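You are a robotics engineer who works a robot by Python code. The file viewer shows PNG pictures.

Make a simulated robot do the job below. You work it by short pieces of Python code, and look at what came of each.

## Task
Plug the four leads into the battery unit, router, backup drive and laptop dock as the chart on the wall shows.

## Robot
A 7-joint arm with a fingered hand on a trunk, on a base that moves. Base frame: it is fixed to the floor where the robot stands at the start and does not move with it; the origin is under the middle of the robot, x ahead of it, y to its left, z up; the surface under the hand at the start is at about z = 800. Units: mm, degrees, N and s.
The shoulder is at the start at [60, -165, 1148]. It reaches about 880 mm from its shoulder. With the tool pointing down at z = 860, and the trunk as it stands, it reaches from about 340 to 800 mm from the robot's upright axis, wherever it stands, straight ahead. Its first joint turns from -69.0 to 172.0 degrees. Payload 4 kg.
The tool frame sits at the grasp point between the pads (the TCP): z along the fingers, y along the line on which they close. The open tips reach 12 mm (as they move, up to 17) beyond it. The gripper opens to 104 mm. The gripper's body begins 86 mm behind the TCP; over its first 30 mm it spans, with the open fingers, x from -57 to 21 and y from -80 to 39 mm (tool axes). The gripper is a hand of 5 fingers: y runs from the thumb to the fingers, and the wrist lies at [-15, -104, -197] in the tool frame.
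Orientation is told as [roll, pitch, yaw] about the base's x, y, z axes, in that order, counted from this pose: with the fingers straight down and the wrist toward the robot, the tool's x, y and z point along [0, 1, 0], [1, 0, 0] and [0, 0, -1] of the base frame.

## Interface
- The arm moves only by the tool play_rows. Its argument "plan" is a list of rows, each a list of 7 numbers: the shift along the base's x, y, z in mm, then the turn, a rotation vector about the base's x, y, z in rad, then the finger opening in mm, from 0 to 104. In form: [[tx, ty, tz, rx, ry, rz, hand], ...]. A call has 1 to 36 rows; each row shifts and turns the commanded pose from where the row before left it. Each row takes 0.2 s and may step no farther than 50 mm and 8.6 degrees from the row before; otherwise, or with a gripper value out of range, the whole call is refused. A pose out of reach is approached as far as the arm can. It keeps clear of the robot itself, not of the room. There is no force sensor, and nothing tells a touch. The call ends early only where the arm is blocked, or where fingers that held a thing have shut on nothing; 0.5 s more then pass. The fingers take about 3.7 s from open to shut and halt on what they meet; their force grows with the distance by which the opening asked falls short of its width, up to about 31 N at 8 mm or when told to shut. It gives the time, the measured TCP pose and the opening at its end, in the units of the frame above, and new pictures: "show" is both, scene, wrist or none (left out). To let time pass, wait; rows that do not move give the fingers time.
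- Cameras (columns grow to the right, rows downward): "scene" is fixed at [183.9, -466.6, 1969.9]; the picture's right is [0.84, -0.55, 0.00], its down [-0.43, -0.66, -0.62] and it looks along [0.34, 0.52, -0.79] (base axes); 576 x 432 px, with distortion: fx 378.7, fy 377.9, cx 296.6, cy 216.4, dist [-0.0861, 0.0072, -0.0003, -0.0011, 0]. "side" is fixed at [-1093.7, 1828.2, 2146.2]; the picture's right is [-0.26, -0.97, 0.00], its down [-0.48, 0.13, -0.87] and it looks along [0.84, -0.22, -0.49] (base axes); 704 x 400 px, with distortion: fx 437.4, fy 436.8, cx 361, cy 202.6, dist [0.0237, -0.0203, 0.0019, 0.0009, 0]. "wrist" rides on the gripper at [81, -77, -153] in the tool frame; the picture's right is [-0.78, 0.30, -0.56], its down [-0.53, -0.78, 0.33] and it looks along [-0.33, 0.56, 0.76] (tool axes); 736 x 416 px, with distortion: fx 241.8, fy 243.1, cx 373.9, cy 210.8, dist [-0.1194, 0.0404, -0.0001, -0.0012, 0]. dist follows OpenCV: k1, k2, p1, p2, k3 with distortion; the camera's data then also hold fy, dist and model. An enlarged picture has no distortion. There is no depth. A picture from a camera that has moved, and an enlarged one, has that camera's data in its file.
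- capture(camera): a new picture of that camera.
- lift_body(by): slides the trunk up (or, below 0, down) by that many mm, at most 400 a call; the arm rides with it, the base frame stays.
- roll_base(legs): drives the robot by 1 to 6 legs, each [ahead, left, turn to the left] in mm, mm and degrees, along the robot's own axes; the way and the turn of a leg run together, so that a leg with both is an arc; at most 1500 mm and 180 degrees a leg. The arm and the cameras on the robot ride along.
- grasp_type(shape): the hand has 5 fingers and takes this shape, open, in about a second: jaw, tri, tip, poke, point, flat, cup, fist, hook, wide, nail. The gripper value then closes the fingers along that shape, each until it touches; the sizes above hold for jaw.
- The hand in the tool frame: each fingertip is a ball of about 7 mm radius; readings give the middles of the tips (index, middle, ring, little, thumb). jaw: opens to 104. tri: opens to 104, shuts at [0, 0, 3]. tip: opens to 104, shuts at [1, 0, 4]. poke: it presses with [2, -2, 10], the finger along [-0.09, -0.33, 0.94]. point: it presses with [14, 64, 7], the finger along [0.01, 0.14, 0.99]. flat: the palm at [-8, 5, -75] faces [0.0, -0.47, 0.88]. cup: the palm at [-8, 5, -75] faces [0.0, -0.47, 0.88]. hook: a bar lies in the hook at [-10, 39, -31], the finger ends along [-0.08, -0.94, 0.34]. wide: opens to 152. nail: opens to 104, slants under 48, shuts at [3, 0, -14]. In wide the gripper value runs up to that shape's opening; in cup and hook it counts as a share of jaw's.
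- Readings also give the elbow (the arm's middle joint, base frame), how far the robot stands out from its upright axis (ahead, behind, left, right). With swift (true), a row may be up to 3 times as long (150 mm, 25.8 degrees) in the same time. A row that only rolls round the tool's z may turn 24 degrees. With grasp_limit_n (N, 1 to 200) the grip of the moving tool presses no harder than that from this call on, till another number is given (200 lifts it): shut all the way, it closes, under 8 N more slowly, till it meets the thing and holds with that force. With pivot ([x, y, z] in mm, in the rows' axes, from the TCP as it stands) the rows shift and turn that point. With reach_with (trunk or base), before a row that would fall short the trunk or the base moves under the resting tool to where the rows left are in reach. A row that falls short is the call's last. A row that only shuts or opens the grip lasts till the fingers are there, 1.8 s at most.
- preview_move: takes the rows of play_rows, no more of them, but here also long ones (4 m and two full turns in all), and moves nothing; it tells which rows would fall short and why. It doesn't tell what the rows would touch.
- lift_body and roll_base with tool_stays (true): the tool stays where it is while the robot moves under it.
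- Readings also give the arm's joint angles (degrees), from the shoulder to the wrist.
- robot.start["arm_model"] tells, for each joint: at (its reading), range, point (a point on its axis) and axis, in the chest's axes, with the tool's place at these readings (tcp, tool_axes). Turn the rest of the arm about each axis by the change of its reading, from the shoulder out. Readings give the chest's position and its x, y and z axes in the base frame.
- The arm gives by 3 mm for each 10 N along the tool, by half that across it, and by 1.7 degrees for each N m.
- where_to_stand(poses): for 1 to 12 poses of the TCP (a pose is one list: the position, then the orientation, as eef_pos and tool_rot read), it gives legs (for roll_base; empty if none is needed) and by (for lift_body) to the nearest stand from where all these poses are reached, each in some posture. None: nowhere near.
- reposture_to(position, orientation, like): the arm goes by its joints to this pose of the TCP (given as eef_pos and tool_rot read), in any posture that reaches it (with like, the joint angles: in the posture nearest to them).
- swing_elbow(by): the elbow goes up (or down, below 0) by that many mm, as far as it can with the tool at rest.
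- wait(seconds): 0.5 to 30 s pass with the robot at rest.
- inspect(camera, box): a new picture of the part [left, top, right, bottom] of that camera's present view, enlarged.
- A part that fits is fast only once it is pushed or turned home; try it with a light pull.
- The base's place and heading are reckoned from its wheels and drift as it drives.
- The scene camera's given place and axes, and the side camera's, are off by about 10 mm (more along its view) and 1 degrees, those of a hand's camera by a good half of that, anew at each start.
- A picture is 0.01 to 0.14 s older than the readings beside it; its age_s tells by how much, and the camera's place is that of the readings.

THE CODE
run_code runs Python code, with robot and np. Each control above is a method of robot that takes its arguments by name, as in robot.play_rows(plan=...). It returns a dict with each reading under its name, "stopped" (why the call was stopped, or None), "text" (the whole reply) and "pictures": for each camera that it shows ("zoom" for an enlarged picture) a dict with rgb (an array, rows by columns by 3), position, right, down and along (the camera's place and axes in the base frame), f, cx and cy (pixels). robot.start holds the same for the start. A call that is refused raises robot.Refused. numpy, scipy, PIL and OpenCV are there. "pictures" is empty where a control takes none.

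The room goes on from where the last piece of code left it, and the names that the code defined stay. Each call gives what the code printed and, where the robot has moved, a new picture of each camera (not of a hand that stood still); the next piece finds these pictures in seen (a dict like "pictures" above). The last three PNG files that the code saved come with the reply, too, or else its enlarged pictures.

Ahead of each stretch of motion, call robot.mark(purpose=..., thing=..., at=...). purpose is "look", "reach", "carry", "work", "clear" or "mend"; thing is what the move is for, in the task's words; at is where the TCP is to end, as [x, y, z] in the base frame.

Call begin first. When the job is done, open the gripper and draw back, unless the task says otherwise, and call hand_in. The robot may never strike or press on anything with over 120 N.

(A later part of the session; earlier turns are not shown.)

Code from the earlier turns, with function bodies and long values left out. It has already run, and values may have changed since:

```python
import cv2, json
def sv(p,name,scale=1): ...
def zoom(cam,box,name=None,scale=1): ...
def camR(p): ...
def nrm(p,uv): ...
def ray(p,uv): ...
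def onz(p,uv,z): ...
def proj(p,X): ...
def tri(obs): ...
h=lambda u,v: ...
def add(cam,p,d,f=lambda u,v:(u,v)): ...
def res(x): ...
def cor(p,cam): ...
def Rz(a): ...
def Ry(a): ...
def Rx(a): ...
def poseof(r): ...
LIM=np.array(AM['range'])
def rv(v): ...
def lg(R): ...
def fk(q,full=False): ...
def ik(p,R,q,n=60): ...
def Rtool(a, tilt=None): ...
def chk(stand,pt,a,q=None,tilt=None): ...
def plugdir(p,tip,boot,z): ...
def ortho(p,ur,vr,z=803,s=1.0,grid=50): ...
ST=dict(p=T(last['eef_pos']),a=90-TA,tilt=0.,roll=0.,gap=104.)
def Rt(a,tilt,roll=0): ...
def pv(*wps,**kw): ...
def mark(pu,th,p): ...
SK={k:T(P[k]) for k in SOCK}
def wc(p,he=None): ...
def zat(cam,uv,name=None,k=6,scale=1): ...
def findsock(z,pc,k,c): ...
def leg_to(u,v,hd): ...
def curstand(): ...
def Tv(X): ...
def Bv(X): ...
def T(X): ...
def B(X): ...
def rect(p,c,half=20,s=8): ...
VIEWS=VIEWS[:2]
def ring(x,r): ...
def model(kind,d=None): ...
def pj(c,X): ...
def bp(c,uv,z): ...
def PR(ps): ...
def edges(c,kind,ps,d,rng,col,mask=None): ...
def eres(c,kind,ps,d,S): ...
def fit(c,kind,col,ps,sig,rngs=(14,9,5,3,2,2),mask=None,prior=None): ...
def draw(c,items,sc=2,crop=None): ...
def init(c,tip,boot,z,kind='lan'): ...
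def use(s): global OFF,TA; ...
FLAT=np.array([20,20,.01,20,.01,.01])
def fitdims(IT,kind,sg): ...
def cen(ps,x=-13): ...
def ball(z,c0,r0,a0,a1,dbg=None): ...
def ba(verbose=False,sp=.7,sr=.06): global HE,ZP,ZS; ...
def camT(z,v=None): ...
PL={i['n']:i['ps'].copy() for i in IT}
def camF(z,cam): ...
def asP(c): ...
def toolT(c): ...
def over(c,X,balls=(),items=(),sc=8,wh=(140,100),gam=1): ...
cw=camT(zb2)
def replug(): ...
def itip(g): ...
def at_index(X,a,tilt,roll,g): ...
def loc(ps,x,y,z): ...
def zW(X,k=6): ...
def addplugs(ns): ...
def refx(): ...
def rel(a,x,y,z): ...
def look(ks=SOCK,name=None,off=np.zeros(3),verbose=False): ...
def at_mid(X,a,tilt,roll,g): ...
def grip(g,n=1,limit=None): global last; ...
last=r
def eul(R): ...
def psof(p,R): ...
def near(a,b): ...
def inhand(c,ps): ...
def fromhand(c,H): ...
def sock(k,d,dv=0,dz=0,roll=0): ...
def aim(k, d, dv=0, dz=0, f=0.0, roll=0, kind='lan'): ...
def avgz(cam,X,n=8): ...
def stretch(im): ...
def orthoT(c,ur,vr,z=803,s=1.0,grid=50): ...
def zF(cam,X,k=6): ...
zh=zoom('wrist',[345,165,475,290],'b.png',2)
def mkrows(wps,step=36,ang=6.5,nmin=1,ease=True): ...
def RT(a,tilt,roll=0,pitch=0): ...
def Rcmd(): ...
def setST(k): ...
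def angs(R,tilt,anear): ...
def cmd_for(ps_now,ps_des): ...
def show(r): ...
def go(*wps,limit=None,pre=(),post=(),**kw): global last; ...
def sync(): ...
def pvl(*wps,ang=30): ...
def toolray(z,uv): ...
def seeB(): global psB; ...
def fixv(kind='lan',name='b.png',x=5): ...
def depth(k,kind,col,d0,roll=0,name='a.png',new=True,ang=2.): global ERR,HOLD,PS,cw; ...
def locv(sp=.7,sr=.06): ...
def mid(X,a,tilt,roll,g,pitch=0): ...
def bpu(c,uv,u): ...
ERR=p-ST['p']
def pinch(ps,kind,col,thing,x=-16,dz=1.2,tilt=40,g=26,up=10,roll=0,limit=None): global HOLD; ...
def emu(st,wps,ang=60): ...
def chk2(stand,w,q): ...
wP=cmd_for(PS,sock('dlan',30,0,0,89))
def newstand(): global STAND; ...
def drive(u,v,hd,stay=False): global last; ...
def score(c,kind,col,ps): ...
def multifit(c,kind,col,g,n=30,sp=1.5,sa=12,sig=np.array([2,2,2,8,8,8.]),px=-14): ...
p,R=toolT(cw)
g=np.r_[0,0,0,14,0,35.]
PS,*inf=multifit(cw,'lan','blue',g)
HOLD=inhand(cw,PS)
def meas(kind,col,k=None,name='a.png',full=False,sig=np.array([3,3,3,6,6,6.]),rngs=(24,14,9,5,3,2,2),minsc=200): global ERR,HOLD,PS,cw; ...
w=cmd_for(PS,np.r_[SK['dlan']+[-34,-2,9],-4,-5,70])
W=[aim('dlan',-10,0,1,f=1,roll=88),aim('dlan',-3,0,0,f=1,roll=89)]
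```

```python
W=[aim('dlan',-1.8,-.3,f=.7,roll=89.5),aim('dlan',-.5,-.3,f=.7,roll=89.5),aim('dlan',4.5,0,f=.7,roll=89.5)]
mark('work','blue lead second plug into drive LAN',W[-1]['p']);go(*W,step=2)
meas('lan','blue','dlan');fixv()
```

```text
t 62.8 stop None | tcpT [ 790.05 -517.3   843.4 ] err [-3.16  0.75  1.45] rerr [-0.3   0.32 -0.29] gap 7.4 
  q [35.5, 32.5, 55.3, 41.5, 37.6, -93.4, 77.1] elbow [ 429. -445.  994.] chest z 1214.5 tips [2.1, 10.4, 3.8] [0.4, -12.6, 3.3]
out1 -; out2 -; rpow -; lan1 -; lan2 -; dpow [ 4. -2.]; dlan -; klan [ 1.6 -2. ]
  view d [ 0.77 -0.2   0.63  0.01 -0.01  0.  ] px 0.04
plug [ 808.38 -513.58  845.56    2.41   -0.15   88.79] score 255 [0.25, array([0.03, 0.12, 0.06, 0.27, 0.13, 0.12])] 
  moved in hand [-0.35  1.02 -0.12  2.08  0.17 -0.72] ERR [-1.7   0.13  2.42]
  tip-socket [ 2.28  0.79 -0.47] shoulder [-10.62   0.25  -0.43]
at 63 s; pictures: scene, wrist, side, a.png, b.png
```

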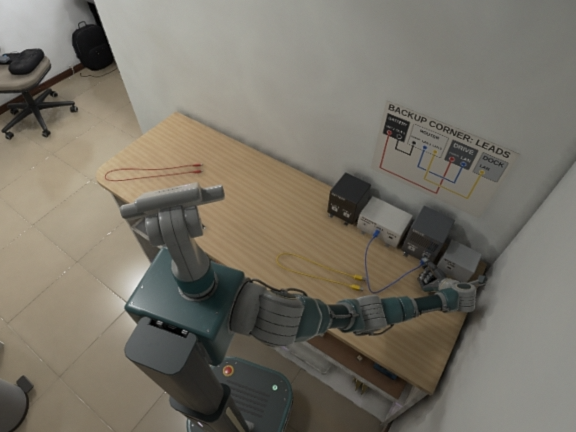

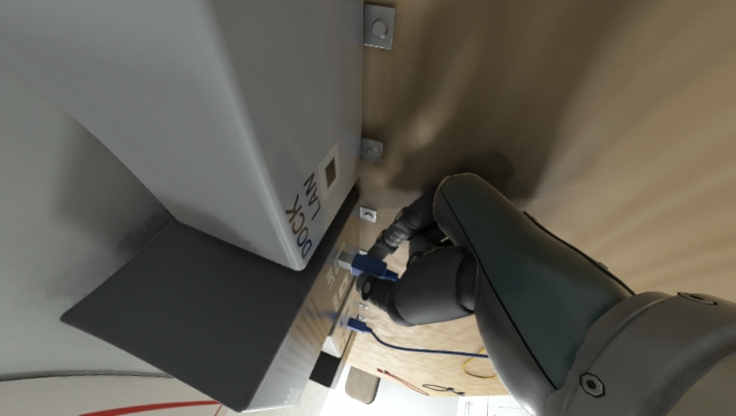

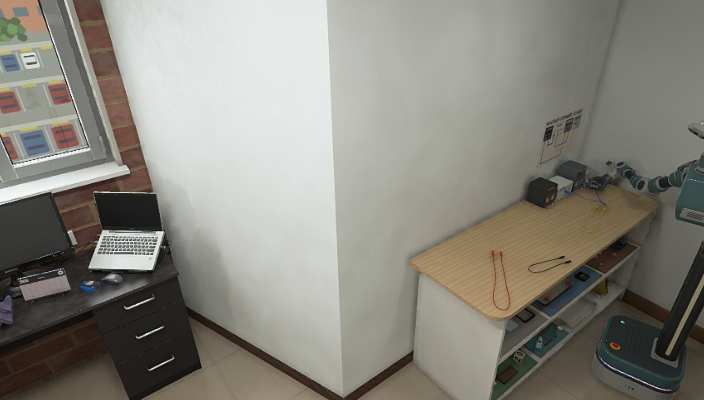

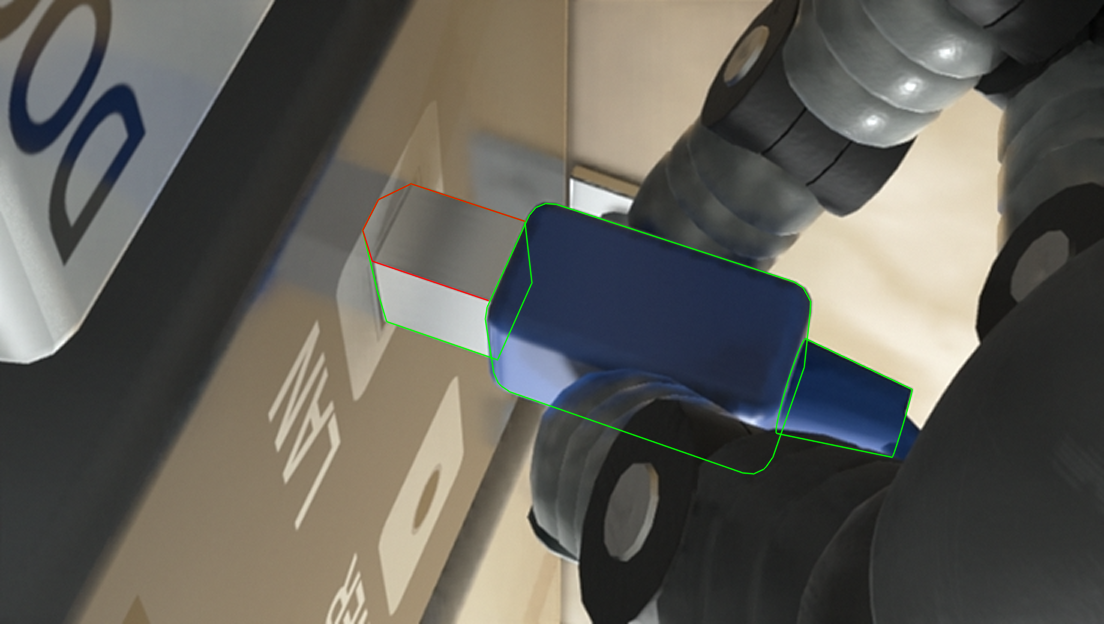

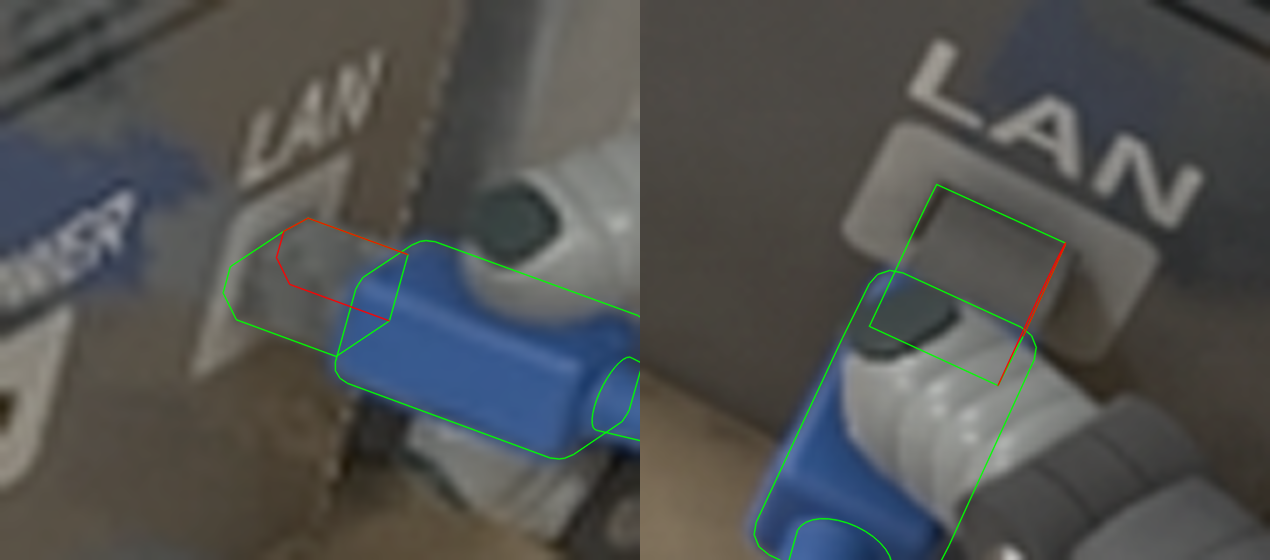

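```python
W=[dict(p=ST['p']+[5,2.6,1.0]),dict(p=ST['p']+[11,3.6,1.4])]
mark('work','blue lead second plug into drive LAN',W[-1]['p']);go(*W,step=2.5,limit=24)
meas('lan','blue','dlan',minsc=120);fixv()
```

```text
t 64.3 stop None | tcpT [ 796.95 -516.55  842.7 ] err [-7.25 -2.1  -0.65] rerr [-0.19  0.51 -0.09] gap 6.3 
  q [37.3, 33.4, 54.3, 38.1, 37.0, -91.9, 76.6] elbow [ 435. -447. 1003.] chest z 1214.2 tips [2.1, 10.4, 3.8] [0.3, -10.1, 1.9]
out1 -; out2 -; rpow -; lan1 -; lan2 -; dpow -; dlan -; klan [ 2.4 -1.7]
  view d [ 0.88 -0.54 -0.11 -0.01 -0.01 -0.01] px 0.02
plug [ 813.17 -513.78  845.67   -4.26    3.73   90.53] score 237 [0.24, array([0.02, 0.12, 0.05, 0.26, 0.13, 0.14])] 
  moved in hand [-1.55 -2.37  0.36 -6.82  3.97  1.69] ERR [-6.35 -1.35  0.79]
  tip-socket [ 7.01 -0.92  0.52] shoulder [-5.83  0.04 -0.32]
at 64 s; pictures: scene, wrist, side, a.png, b.png
```

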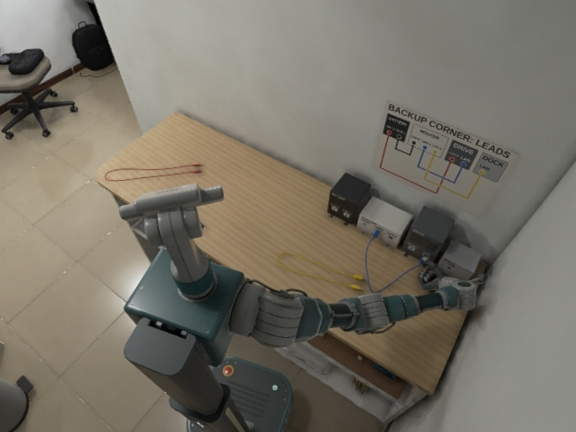

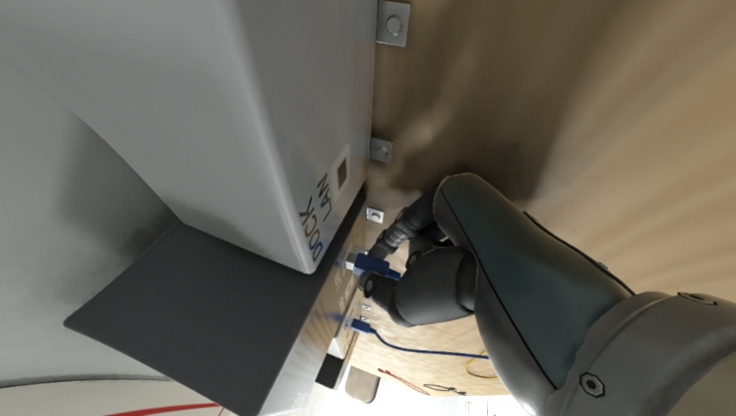

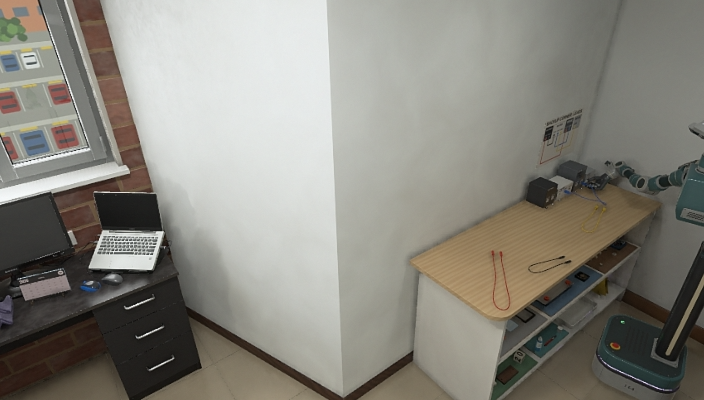

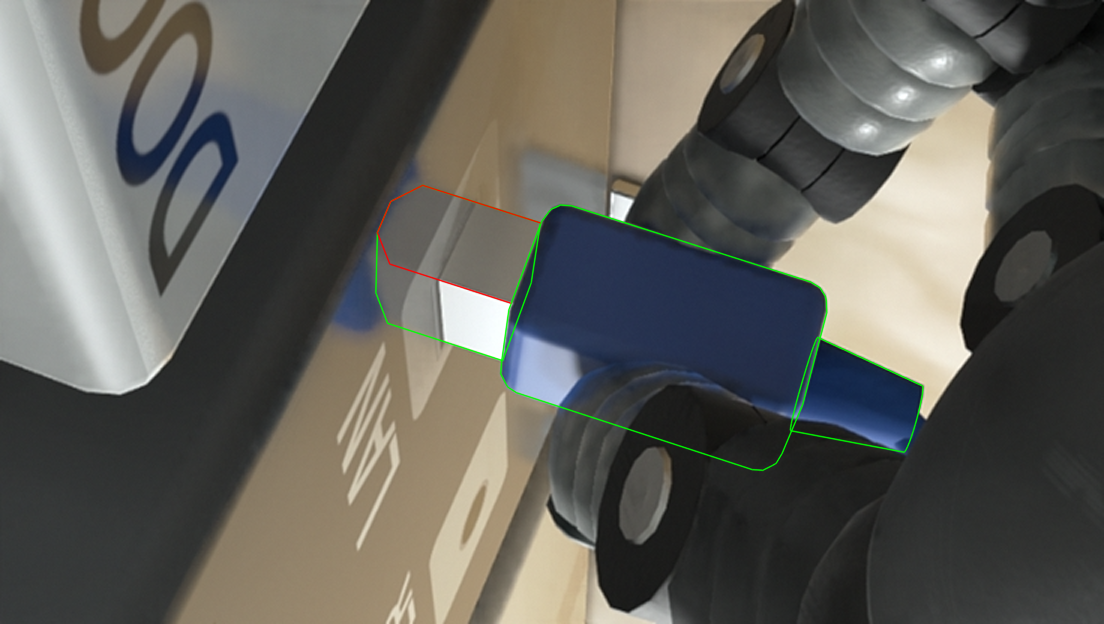

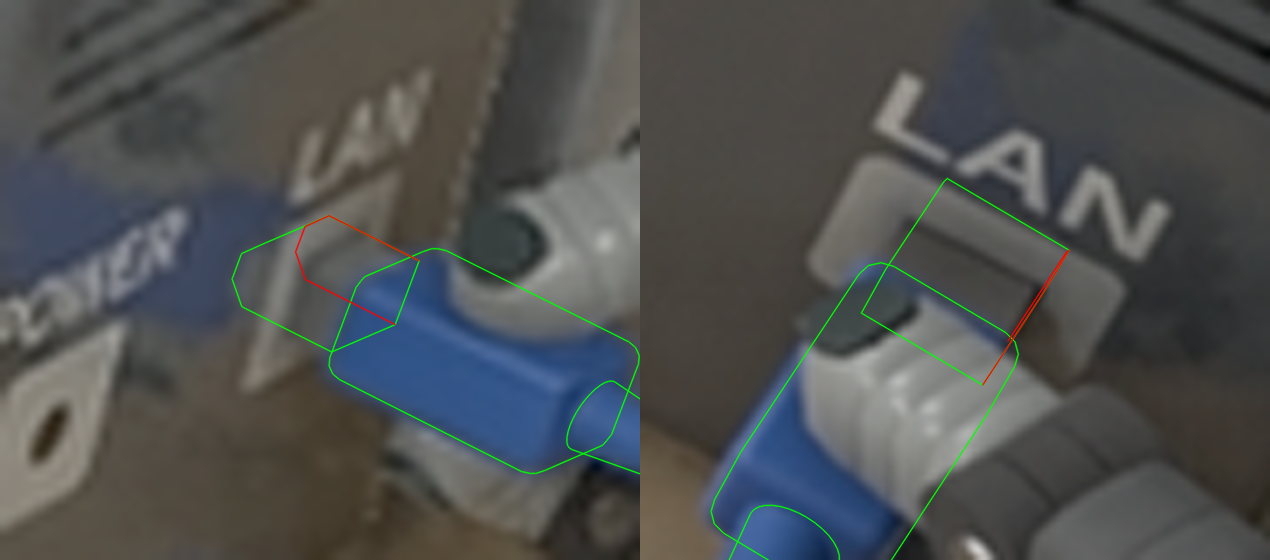

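```python
W=[dict(p=ST['p']+[1.5,-1.4,1.2]),dict(p=ST['p']+[7.5,-1.0,1.5])]
mark('work','blue lead second plug into drive LAN',W[-1]['p']);go(*W,step=2)
depth('dlan','lan','blue',0.5,roll=90);fixv()
```

```text
t 66.0 stop None | tcpT [ 804.48 -516.62  844.1 ] err [-7.23 -1.17 -0.75] rerr [-0.27  0.85  0.1 ] gap 6.3 
  q [39.7, 35.2, 53.0, 33.3, 36.2, -90.3, 75.6] elbow [ 444. -453. 1017.] chest z 1212.5 tips [2.1, 10.4, 3.8] [0.3, -10.1, 1.9]
out1 -; out2 -; rpow -; lan1 -; lan2 -; dpow -; dlan -; klan [ 2.1 -1.7]
  view d [ 0.66 -0.3  -0.05 -0.   -0.01 -0.01] px 0.02
dlan shoulder [ 0.47 -0.02 -0.06] angles [-0.33  2.46 89.88] [128, 0.25] ERR [-6.69 -1.32  0.11] pinch x -12.8
at 66 s; pictures: scene, wrist, side, a.png, b.png
```

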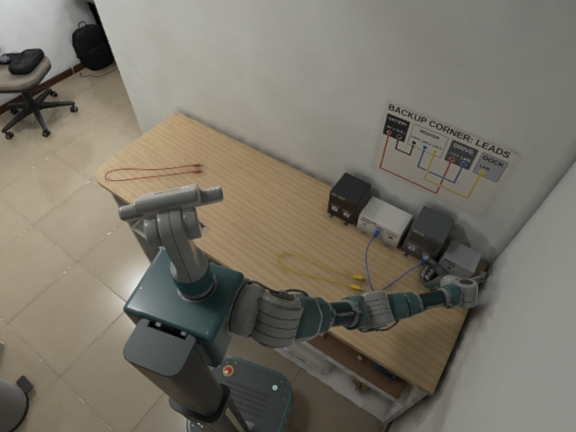

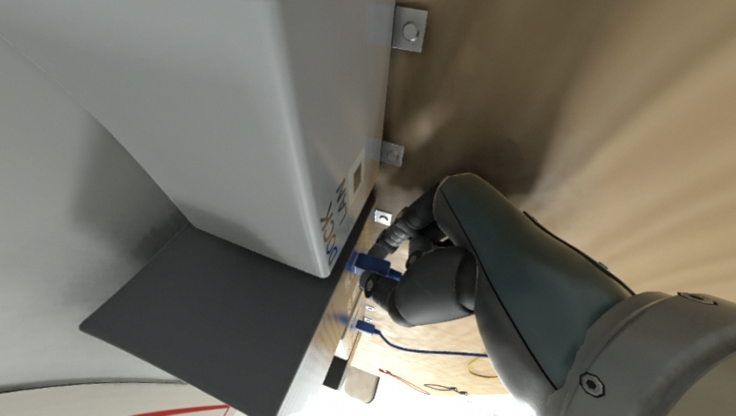

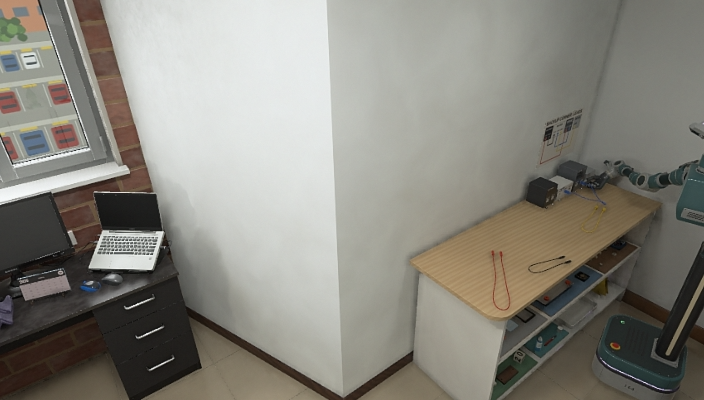

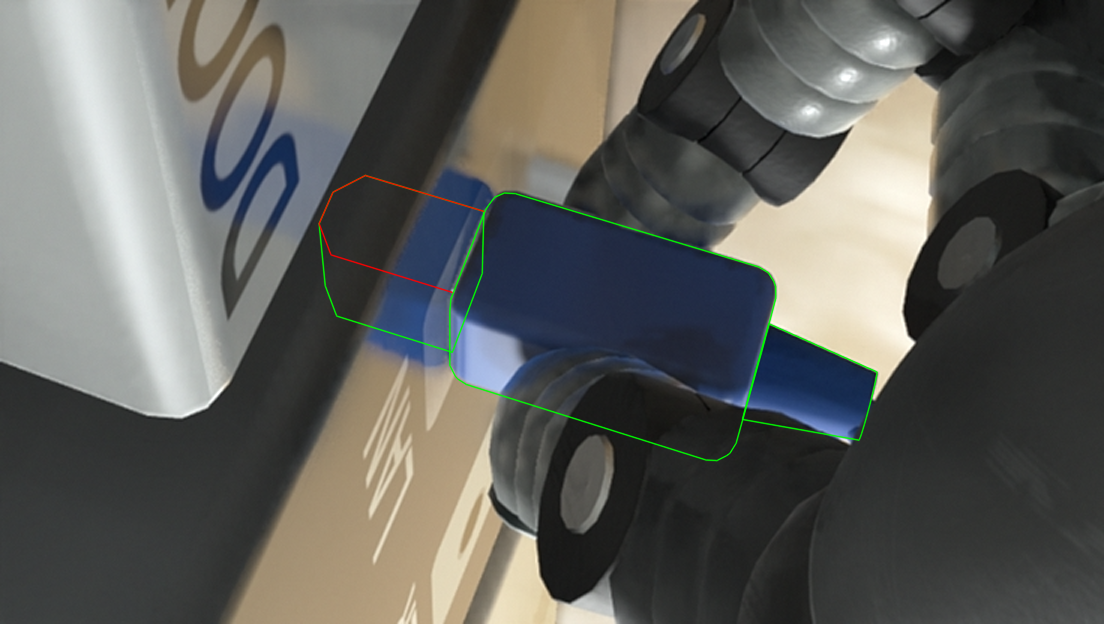

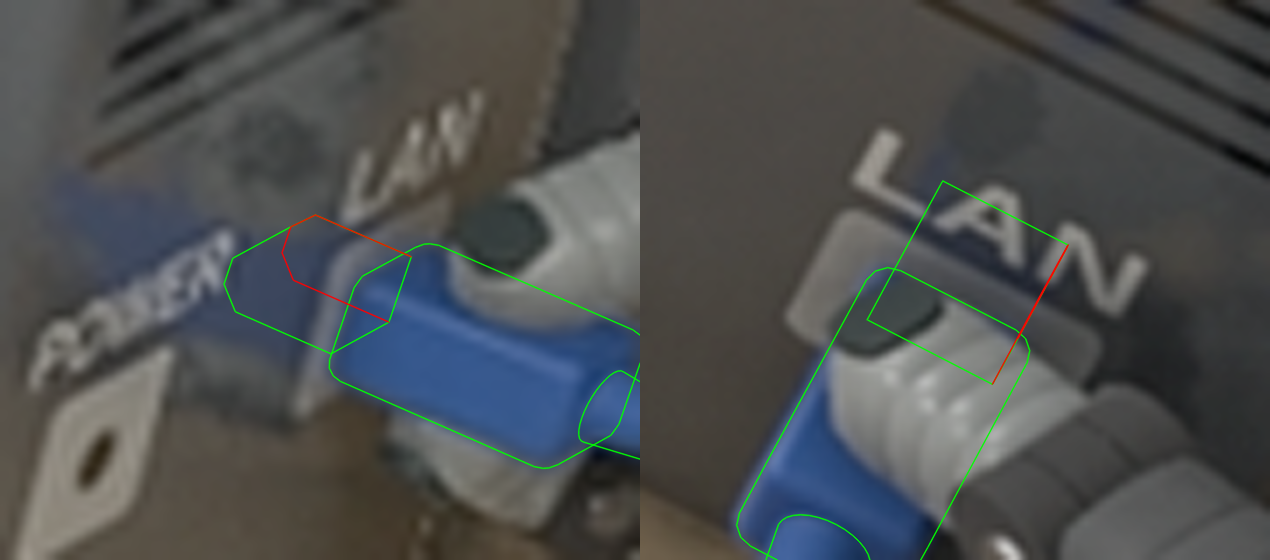

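```python
w=dict(p=ST['p']+[-10.3,-3.0,-2.4])
mark('work','blue lead plug in drive LAN, light pull',w['p']);go(w,step=3.5)
depth('dlan','lan','blue',0,roll=90,name=None)
csn=zF('scene',[660,-400,803],5);sv(orthoT(csn,(520,860),(-600,-200),s=2.6),'b.png')
csd=avgz('side',[660,-400,820],3);sv(over(csd,[690,-400,820],sc=4,wh=(330,220),gam=.8),'c.png')
```

```text
t 67.2 stop None | tcpT [ 802.16 -516.9   844.4 ] err [0.76 1.55 1.95] rerr [-0.16  0.47  0.01] gap 5.9 
  q [38.2, 34.3, 53.9, 36.1, 36.9, -91.1, 76.1] elbow [ 439. -448. 1006.] chest z 1214.4 tips [2.1, 10.4, 3.8] [0.9, -11.4, 2.0]
out1 -; out2 -; rpow -; lan1 -; lan2 -; dpow -; dlan -; klan [ 3.1 -2.4]
  view d [ 1.03 -0.56 -0.13 -0.01 -0.01 -0.01] px 0.02
dlan shoulder [0.39 0.04 0.05] angles [-0.21  2.36 89.82] [125, 0.24] ERR [2.02 1.08 2.71] pinch x -14.3
at 67 s; pictures: scene, wrist, side, b.png, c.png
```

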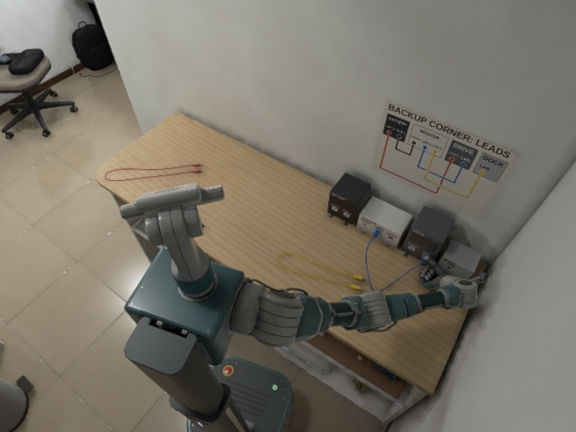

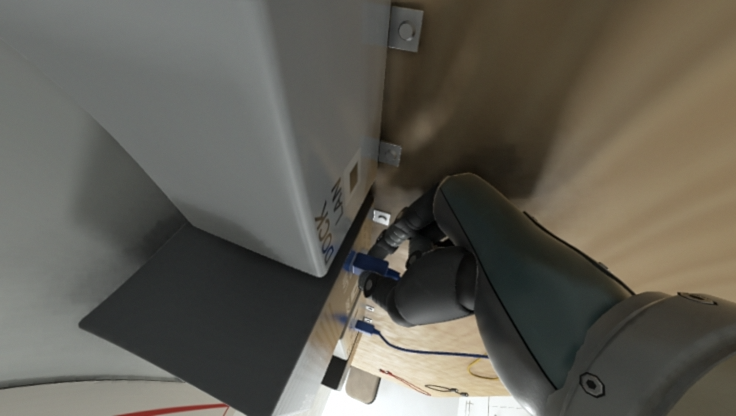

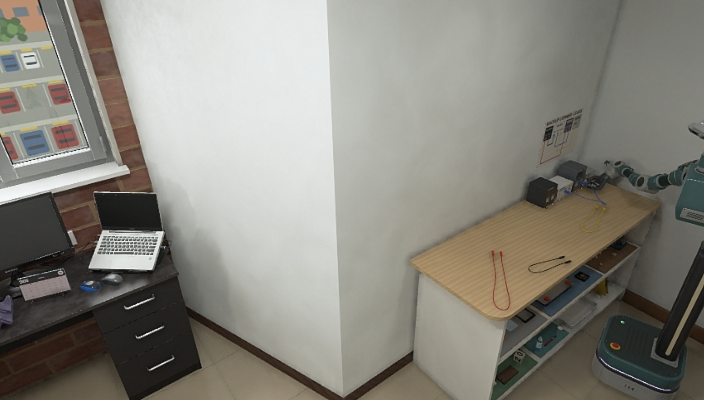

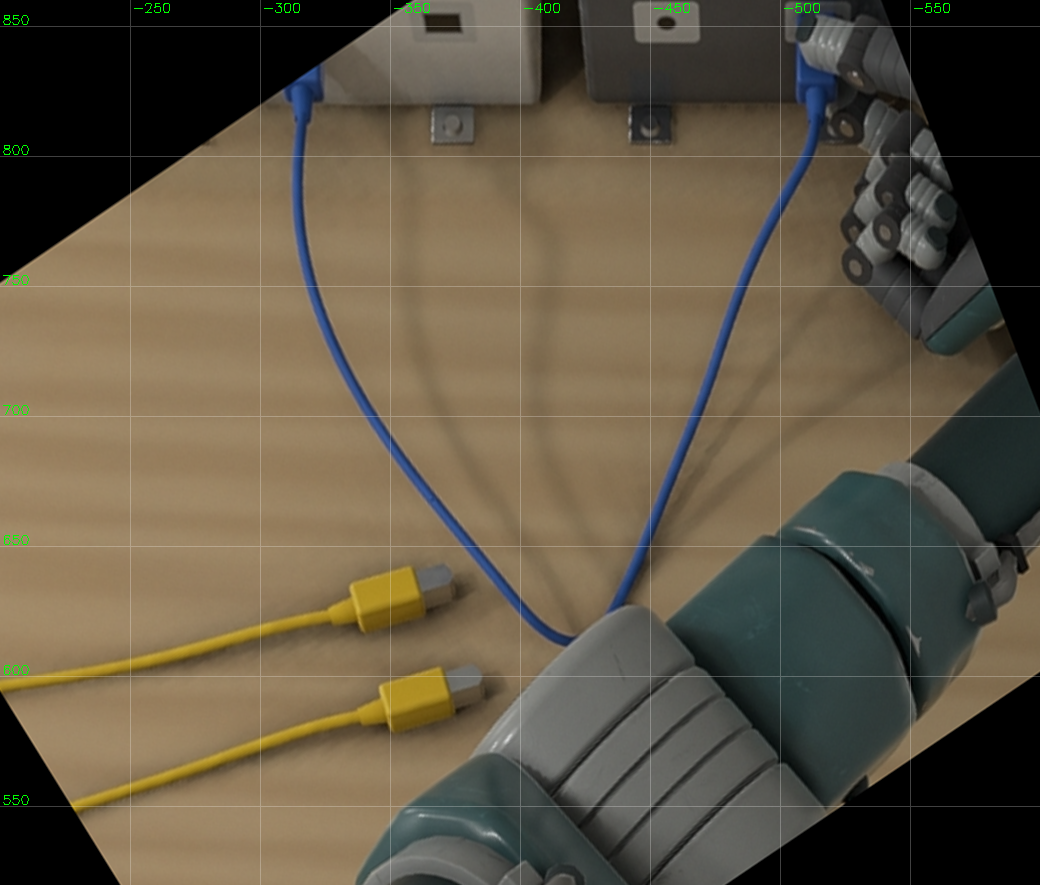

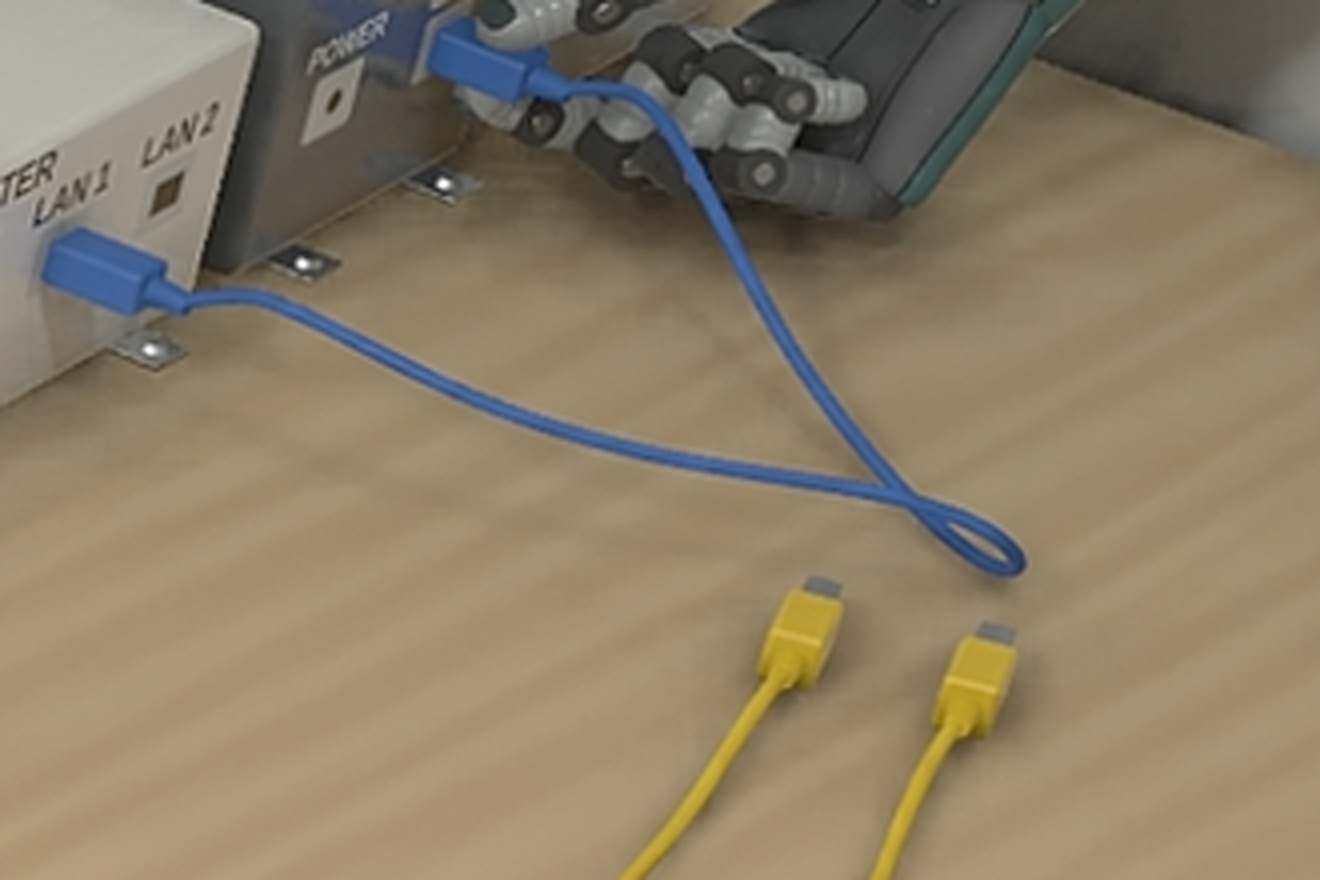

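```python
from scipy.optimize import minimize
from scipy.interpolate import splprep,splev
def cable(pts,a0,a1,n=24):
    tck,_=splprep(np.array(pts,float).T,s=0);q=np.array(splev(np.linspace(0,1,400),tck)).T;s=np.r_[0,np.cumsum(np.linalg.norm(np.diff(q,axis=0),axis=1))]
    q=np.c_[[np.interp(np.linspace(0,s[-1],n+1),s,q[:,i]) for i in(0,1)]].T
    e=lambda a:np.array([np.cos(np.radians(a)),np.sin(np.radians(a))])
    return np.vstack([q[0]+36*e(a0),q,q[-1]+36*e(a1)]),s[-1]
def simc(X,path,K=4e6,mp=300,stp=12):
    # K = EI/(mu*w) in mm^3; mp = plug weight in mm of cable; the held end is node 0
    d=np.diff(X,axis=0);l=np.linalg.norm(d,axis=1);th=np.unwrap(np.arctan2(d[:,1],d[:,0]));k0=np.diff(th);kk=K/l[2]
    s=np.r_[0,np.cumsum(l)];fr=np.full(len(X),l[2])*np.clip((s-150)/100,0,1);fr[-2:]=mp/2
    cur=np.r_[X[0],np.degrees(th[0])];off=cur[2]-path[0][2];out=[X.copy()]
    for a,b in zip(path[:-1],path[1:]):
        a=np.array(a,float);b=np.array(b,float);n=int(max(np.linalg.norm((b-a)[:2])/stp,abs(b-a)[2]/8))+1
        for t in np.arange(1,n+1)/n:
            c=a+t*(b-a);t0=np.radians(c[2]+off);Xp=X
            def f(x):
                t_=np.r_[t0,x];Y=c[:2]+np.vstack([[0,0],np.cumsum(l[:,None]*np.c_[np.cos(t_),np.sin(t_)],0)])
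                D=Y-Xp;m=np.sqrt((D**2).sum(1)+.05);e=np.diff(t_)-k0;G=fr[:,None]*D/m[:,None];Gs=np.cumsum(G[::-1],0)[::-1][1:]
                g=l*(-np.sin(t_)*Gs[:,0]+np.cos(t_)*Gs[:,1]);g[1:]+=kk*e;g[:-1]-=kk*e;f.Y=Y
                return (.5*kk*e@e+fr@m)/1e4,g[1:]/1e4
            r=minimize(f,th[1:],jac=True,method='BFGS');f(r.x);th=np.r_[t0,r.x];X=f.Y
        out.append(X.copy())
    return out
def plotc(outs,name,vr=(-750,100),s=1.4):
    im=np.full((int(480*s),int((vr[1]-vr[0])*s),3),255,'u1');m=lambda q:np.c_[(vr[1]-q[:,1])*s,(860-q[:,0])*s].astype('i4')
    cv2.polylines(im,[m(np.array([[819,vr[1]],[819,-725],[410,-725],[410,vr[1]]]))],False,(0,0,0));cv2.polylines(im,[m(np.array([[819,-323],[740,-323],[600,-425],[783,-514]]))],False,(0,0,255))
    for o,col in zip(outs,[(255,0,0),(0,160,0),(200,150,0),(160,0,160),(0,160,160),(90,90,90)]*3):
        cv2.polylines(im,[m(o[-1])],False,col,2);cv2.polylines(im,[m(o[-1][-2:])],False,col,8)
    sv(im,name)
def endp(X): d=X[-1]-X[-2];return np.r_[X[-1],np.degrees(np.arctan2(d[1],d[0]))].round()
Xb,Lb_=cable([(673,-406),(632,-432),(592,-480),(565,-535),(568,-575),(595,-583),(625,-550),(650,-500),(675,-455),(707,-428)],55.6,56);print(Lb_)
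for K in (1e6,4e6,1.5e7):
    for mp in (150,400): o=simc(Xb,[(694,-376,55.6),(772,-335,8),(807,-323,0)],K,mp);print('blue',K,mp,endp(o[-1]),'apex',o[-1][o[-1][:,0].argmin()].round(),'seen 749,-398,50; 570,-420')
Xy,Ly=cable([(620,-328),(600,-220),(588,-125),(573,-82),(545,-65),(520,-85),(520,-130),(545,-205),(573,-300),(582,-339)],-74,-74);print(Ly)
outs=[]
for K in (2e6,6e6):
    o=simc(Xy[::-1],[(592,-373,-74),(700,-385,-30),(810,-375,0),(760,-380,0),(760,-590,0),(819,-603,0)],K);print('y2 first',[endp(x) for x in o]);outs.append(o)
    o=simc(Xy,[(631,-362,-74),(700,-375,-30),(810,-375,0),(760,-380,0),(760,-590,0),(819,-603,0)],K);print('y1 first',[endp(x) for x in o]);outs.append(o)
plotc(outs,'a.png')
```

```text
440.0308308595584
blue 1000000.0 150 [ 782. -397.   36.] apex [ 571. -414.] seen 749,-398,50; 570,-420
blue 1000000.0 400 [ 729. -397.   62.] apex [ 559. -401.] seen 749,-398,50; 570,-420
blue 4000000.0 150 [ 798. -410.   -4.] apex [ 568. -353.] seen 749,-398,50; 570,-420
blue 4000000.0 400 [ 773. -416.  -10.] apex [ 558. -335.] seen 749,-398,50; 570,-420
blue 15000000.0 150 [ 793. -409.  -13.] apex [ 567. -332.] seen 749,-398,50; 570,-420
blue 15000000.0 400 [ 783. -412.  -17.] apex [ 565. -317.] seen 749,-398,50; 570,-420
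583.3560040808213
y2 first [array([ 630., -363.,  -74.]), array([ 629., -367.,  -79.]), array([ 626., -376., -111.]), array([ 626., -378., -114.]), array([ 742., -435.,  -62.]), array([ 768., -425.,  -32.])]
y1 first [array([ 592., -374.,  -74.]), array([ 593., -375.,  -73.]), array([ 596., -379.,  -59.]), array([ 596., -381.,  -58.]), array([ 531., -420., -101.]), array([ 516., -420., -116.])]
y2 first [array([ 630., -363.,  -74.]), array([ 643., -392.,  -79.]), array([ 687., -458.,  -80.]), array([ 690., -459.,  -74.]), array([ 786., -502.,  -21.]), array([ 804., -492.,   -1.])]
y1 first [array([ 592., -374.,  -74.]), array([ 596., -393.,  -68.]), array([ 589., -455.,  -80.]), array([ 588., -456.,  -82.]), array([ 543., -617.,  -96.]), array([ 530., -637., -104.])]
at 67 s; pictures: a.png
```

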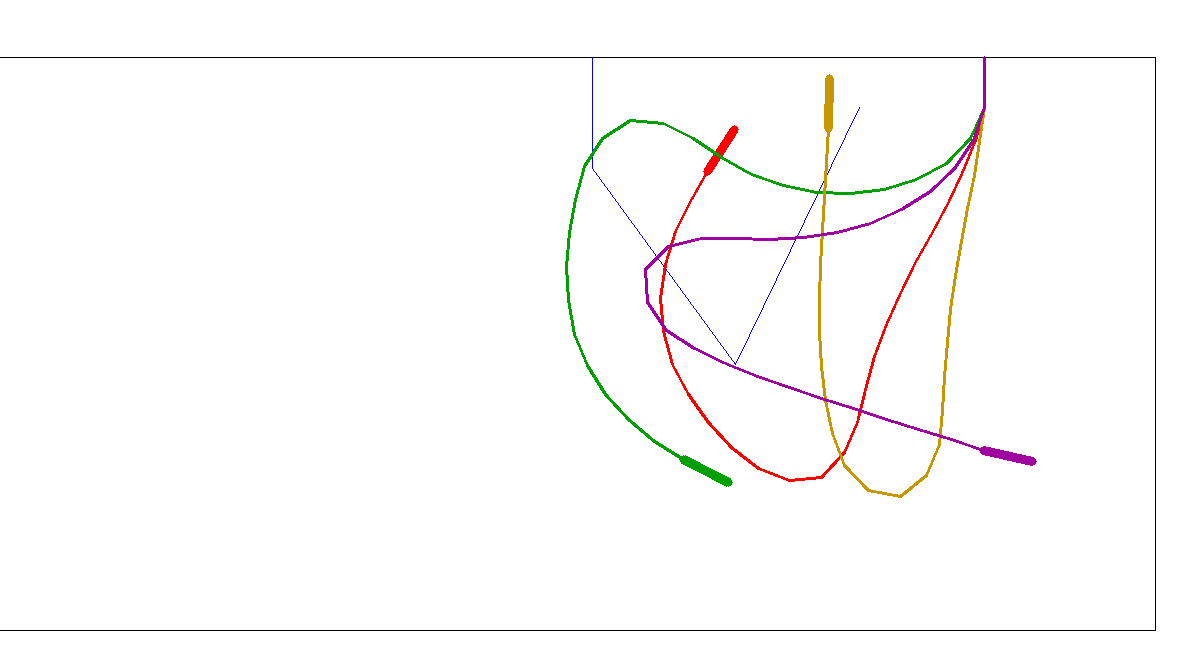

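```python
for K in (7e5,1.2e6):
    o=simc(Xy[::-1],[(584,-375,-74),(700,-385,-30),(810,-375,0),(760,-380,0),(760,-590,0),(819,-603,0)],K,250);print('y2 first',[endp(x) for x in o])
o,d=toolray(zh,np.array((463,795))/2);print('thumb IP',[(o+d*(x-o[0])/d[0]).round(1).tolist() for x in(9,10,11)])
def chk3(stand,w,q):
    u,v,hd,z=stand;Rc=Rz(hd);c=np.array([u,v,z])
    q1,e=ik(Rc.T@(np.array(w['p'])-c),Rc.T@RT(w['a'],w['tilt'],w.get('roll',0),w.get('pitch',0)),q)
    return q1,min(np.minimum(q1-LIM[:,0],LIM[:,1]-q1).min(),q1[3]-20)-e,(c+Rc@fk(q1,True)[2][3])
SEQ=[mid([760,-514,900],0,40,0,26),mid([585,-358,850],-74,40,9,26),mid([580,-358,809],-74,40,0,26),mid([780,-375,860],0,40,30,26),mid([812,-375,846],0,36,89,26),mid([803,-375,846],0,40,0,26),mid([812,-603,846],0,40,0,26),mid([700,-410,809],-80,40,0,26)]
out=[]
for v in [-80,-40,0,40]:
  for hd in [15,22,30]:
    for u in (95,110):
        q=[14,12,14,93,-32,-74,102];ms=[];ez=[]
        for w in SEQ:
            q,m,el=chk3((u,v,hd,1214),w,q);ms.append(m);ez.append(el[2])
        out.append((round(min(ms),1),u,v,hd,np.round(ms),round(min(ez))))
out.sort(key=lambda o:-o[0])
for o in out[:10]: print(o)
```

```text
y2 first [array([ 630., -363.,  -74.]), array([ 630., -363.,  -74.]), array([ 628., -366.,  -81.]), array([ 627., -367.,  -87.]), array([ 625., -368., -123.]), array([ 626., -368., -129.])]
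y2 first [array([ 630., -363.,  -74.]), array([ 630., -364.,  -74.]), array([ 626., -370., -102.]), array([ 625., -371., -106.]), array([ 654., -389., -115.]), array([ 719., -398.,  -71.])]
thumb IP [[9.0, -22.1, -18.5], [10.0, -22.7, -20.3], [11.0, -23.4, -22.1]]
(np.float64(9.8), 95, -40, 30, array([47., 10., 11., 32., 11., 33., 33., 15.]), 908)
(np.float64(8.8), 110, -40, 30, array([47.,  9., 10., 31., 18., 33., 38., 17.]), 901)
(np.float64(7.7), 95, -40, 22, array([47.,  8.,  9., 29.,  9., 32., 32., 10.]), 911)
(np.float64(7.1), 110, -40, 22, array([46.,  7.,  8., 29., 18., 34., 37., 14.]), 904)
(np.float64(6.9), 95, -80, 30, array([44.,  7.,  8., 28., 18., 32., 42., 13.]), 902)
(np.float64(6.0), 110, -80, 30, array([43.,  6.,  7., 28., 18., 35., 46., 16.]), 896)
(np.float64(6.0), 110, -40, 15, array([46.,  6.,  7., 30., 14., 34., 34., 10.]), 909)
(np.float64(5.3), 95, -80, 22, array([44.,  5.,  6., 28., 23., 34., 41.,  9.]), 907)
(np.float64(4.7), 110, -80, 22, array([43.,  5.,  5., 28., 23., 36., 45., 12.]), 902)
(np.float64(4.2), 95, -40, 15, array([47.,  6.,  7., 29.,  4., 32., 29.,  5.]), 916)
at 67 s; pictures: none, as the robot has not moved
```

```python
ERR=np.array([0.2,0.6,2.6])
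stY=(108,-35,24,1214);emu(stY,SEQ)
c0=SK['dlan']+[-16,0,0]
W=[mid(c0+[-1,0,1],4,40,76,26),mid(c0+[-4,-4,6],2,40,48,26),mid(c0+[-24,-16,36],-6,40,20,26),mid([700,-560,910],-25,40,3,24)]
if pvl(*W):
    mark('clear','blue lead plug in drive LAN',W[-1]['p']);go(*W,pre=[26],step=24,ang=7.5)
    mark('reach','yellow lead plug',[588,-358,812]);drive(*stY[:3])
    VIEWS.append(look());ba();replug();refx()
```

```text
[ 108  -35   24 1214] 13 every row is in reach

4 every row is in reach

t 72.4 stop None | tcpT [ 697.29 -559.8   911.9 ] err [-0.41 -0.02  1.82] rerr [-0.   -0.   -0.24] gap 26.5 
  q [13.6, 16.9, 23.7, 103.6, -34.2, -95.4, 108.5] elbow [ 334. -379.  905.] chest z 1213.7 tips [0.2, 18.4, 4.1] [-0.2, -19.9, 3.6]
t 74.1 stop None | tcpT [ 751.51 -345.94  911.7 ] err [1.24 4.69 1.62] rerr [-0.1   0.03 -0.34] gap 26.5 
  q [13.6, 17.0, 23.6, 103.6, -34.3, -95.4, 108.4] elbow [ 363. -223.  904.] chest z 1213.5 tips [0.2, 18.4, 4.1] [-0.2, -19.9, 3.6]
stand [ 105.42  -43.63   24.56 1213.5 ]
rpow [0.2 5.5]; lan1 -; lan2 [2.6 5.6]; dpow [4.8 6. ]; dlan -; klan [9.  6.4]
cost 89.5 px 0.18 max 1.07 HE [ 0.25 -5.85  4.91  0.43 -0.2   0.14] [0.29 0.22 0.4  0.03 0.02 0.05] zs,zp [846.02 808.32] [0.25 0.36] stand [24.09 -6.72  1.56] last d [-0.   -0.   -0.15 -0.01  0.   -0.  ]
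side [14.23  0.48 23.61  0.16  0.75  0.03] 0.38561619408093584
scene [-4.55  3.09 -3.4  -0.04 -0.23 -0.13] 0.09897735366160029
at 74 s; pictures: scene, wrist, side, 583_zoom.png, 584_zoom.png, 585_zoom.png
```

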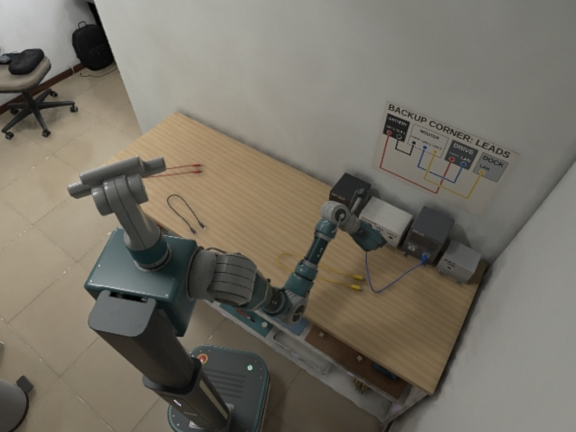

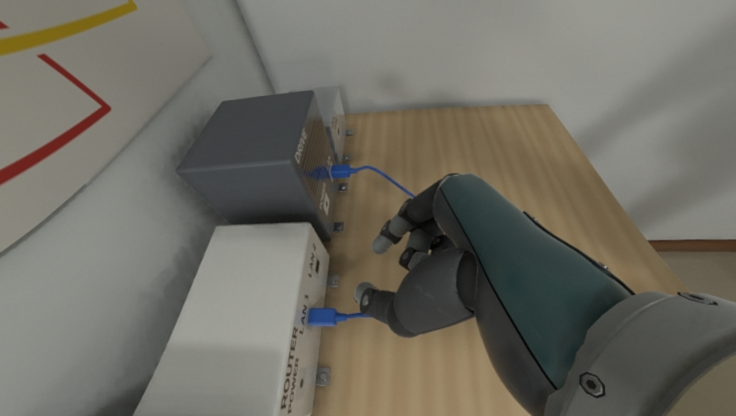

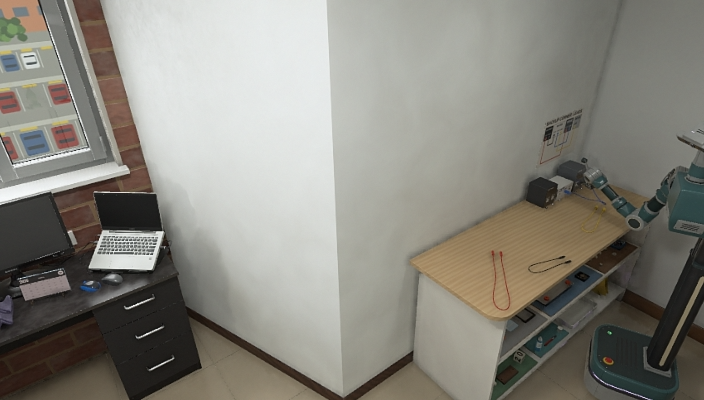

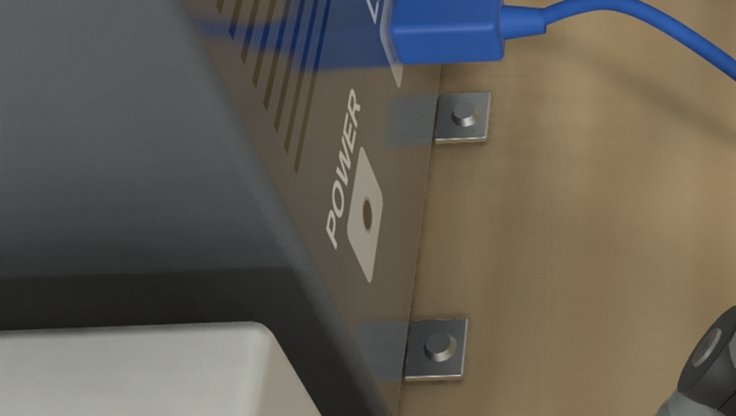

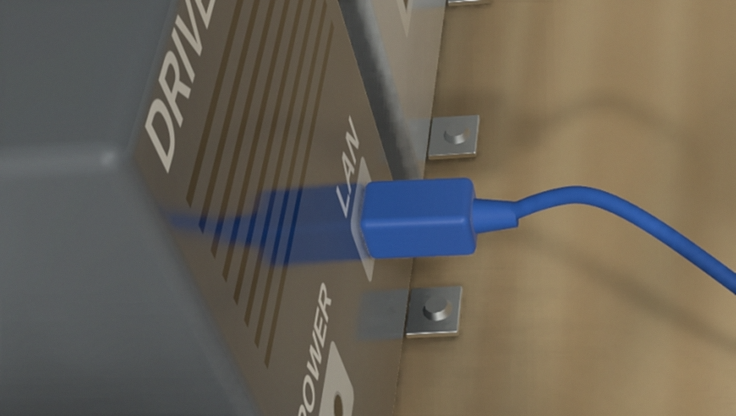

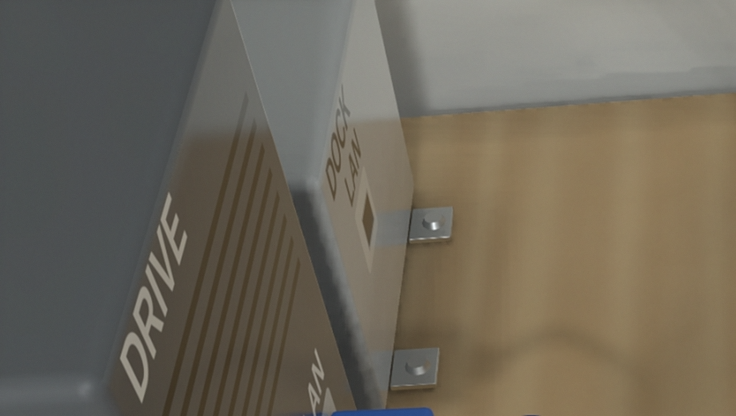

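```python
def anchor():
    global ERR
    c=camT(robot.capture(camera='wrist')['pictures']['wrist']);p,R=toolT(c);print('anchor',p-ST['p'],np.degrees(lg(R@Rcmd().T)))
    ST.update(p=p,**angs(R,ST['tilt'],ST['a']));ERR=np.zeros(3)
anchor()
G=loc(PL['y2'],-16,0,1.2)
W=[mid([640,-352,895],-55,40,0,23),mid(G+[0,0,26],PL['y2'][3],40,0,23)]
if pvl(*W):
    mark('reach','yellow lead plug',G);go(*W,step=30,ang=7,limit=20)
    VIEWS.append(look());locv()
    cY=camT(zW(cen(PL['y2'])));psY,*inf=fit(cY,'lan','yellow',PL['y2'],FLAT,rngs=(30,20,14,9,5,3,2));print(psY,psY-PL['y2'],inf)
    p,R=toolT(cY);ERR=p-ST['p'];print(ERR,np.degrees(lg(R@Rcmd().T)))
    sv(draw(cY,[('lan',psY)],1.5),'a.png')
```

```text
anchor [2.33 3.65 2.88] [-0.2  -0.11 -0.26]
3 every row is in reach

t 77.4 stop None | tcpT [ 585.79 -356.09  838.2 ] err [-0.86 -0.11  0.03] rerr [-0.18  0.26  0.15] gap 23.8 
  q [18.9, -1.8, 37.5, 94.7, -70.0, -115.1, 139.7] elbow [ 343. -116.  895.] chest z 1213.9 tips [0.2, 18.4, 4.1] [-0.2, -19.9, 3.6]

[ 591.67 -373.64  808.29  -73.55    0.      0.  ] [-0.07 -0.13  0.    0.29  0.    0.  ] [244, 0.28, array([0.01, 0.03, 0.01, 0.03, 0.01, 0.01])]
[-0.24 -2.01  1.34] [-0.12  0.15  0.16]
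at 77 s; pictures: scene, wrist, side, a.png
```

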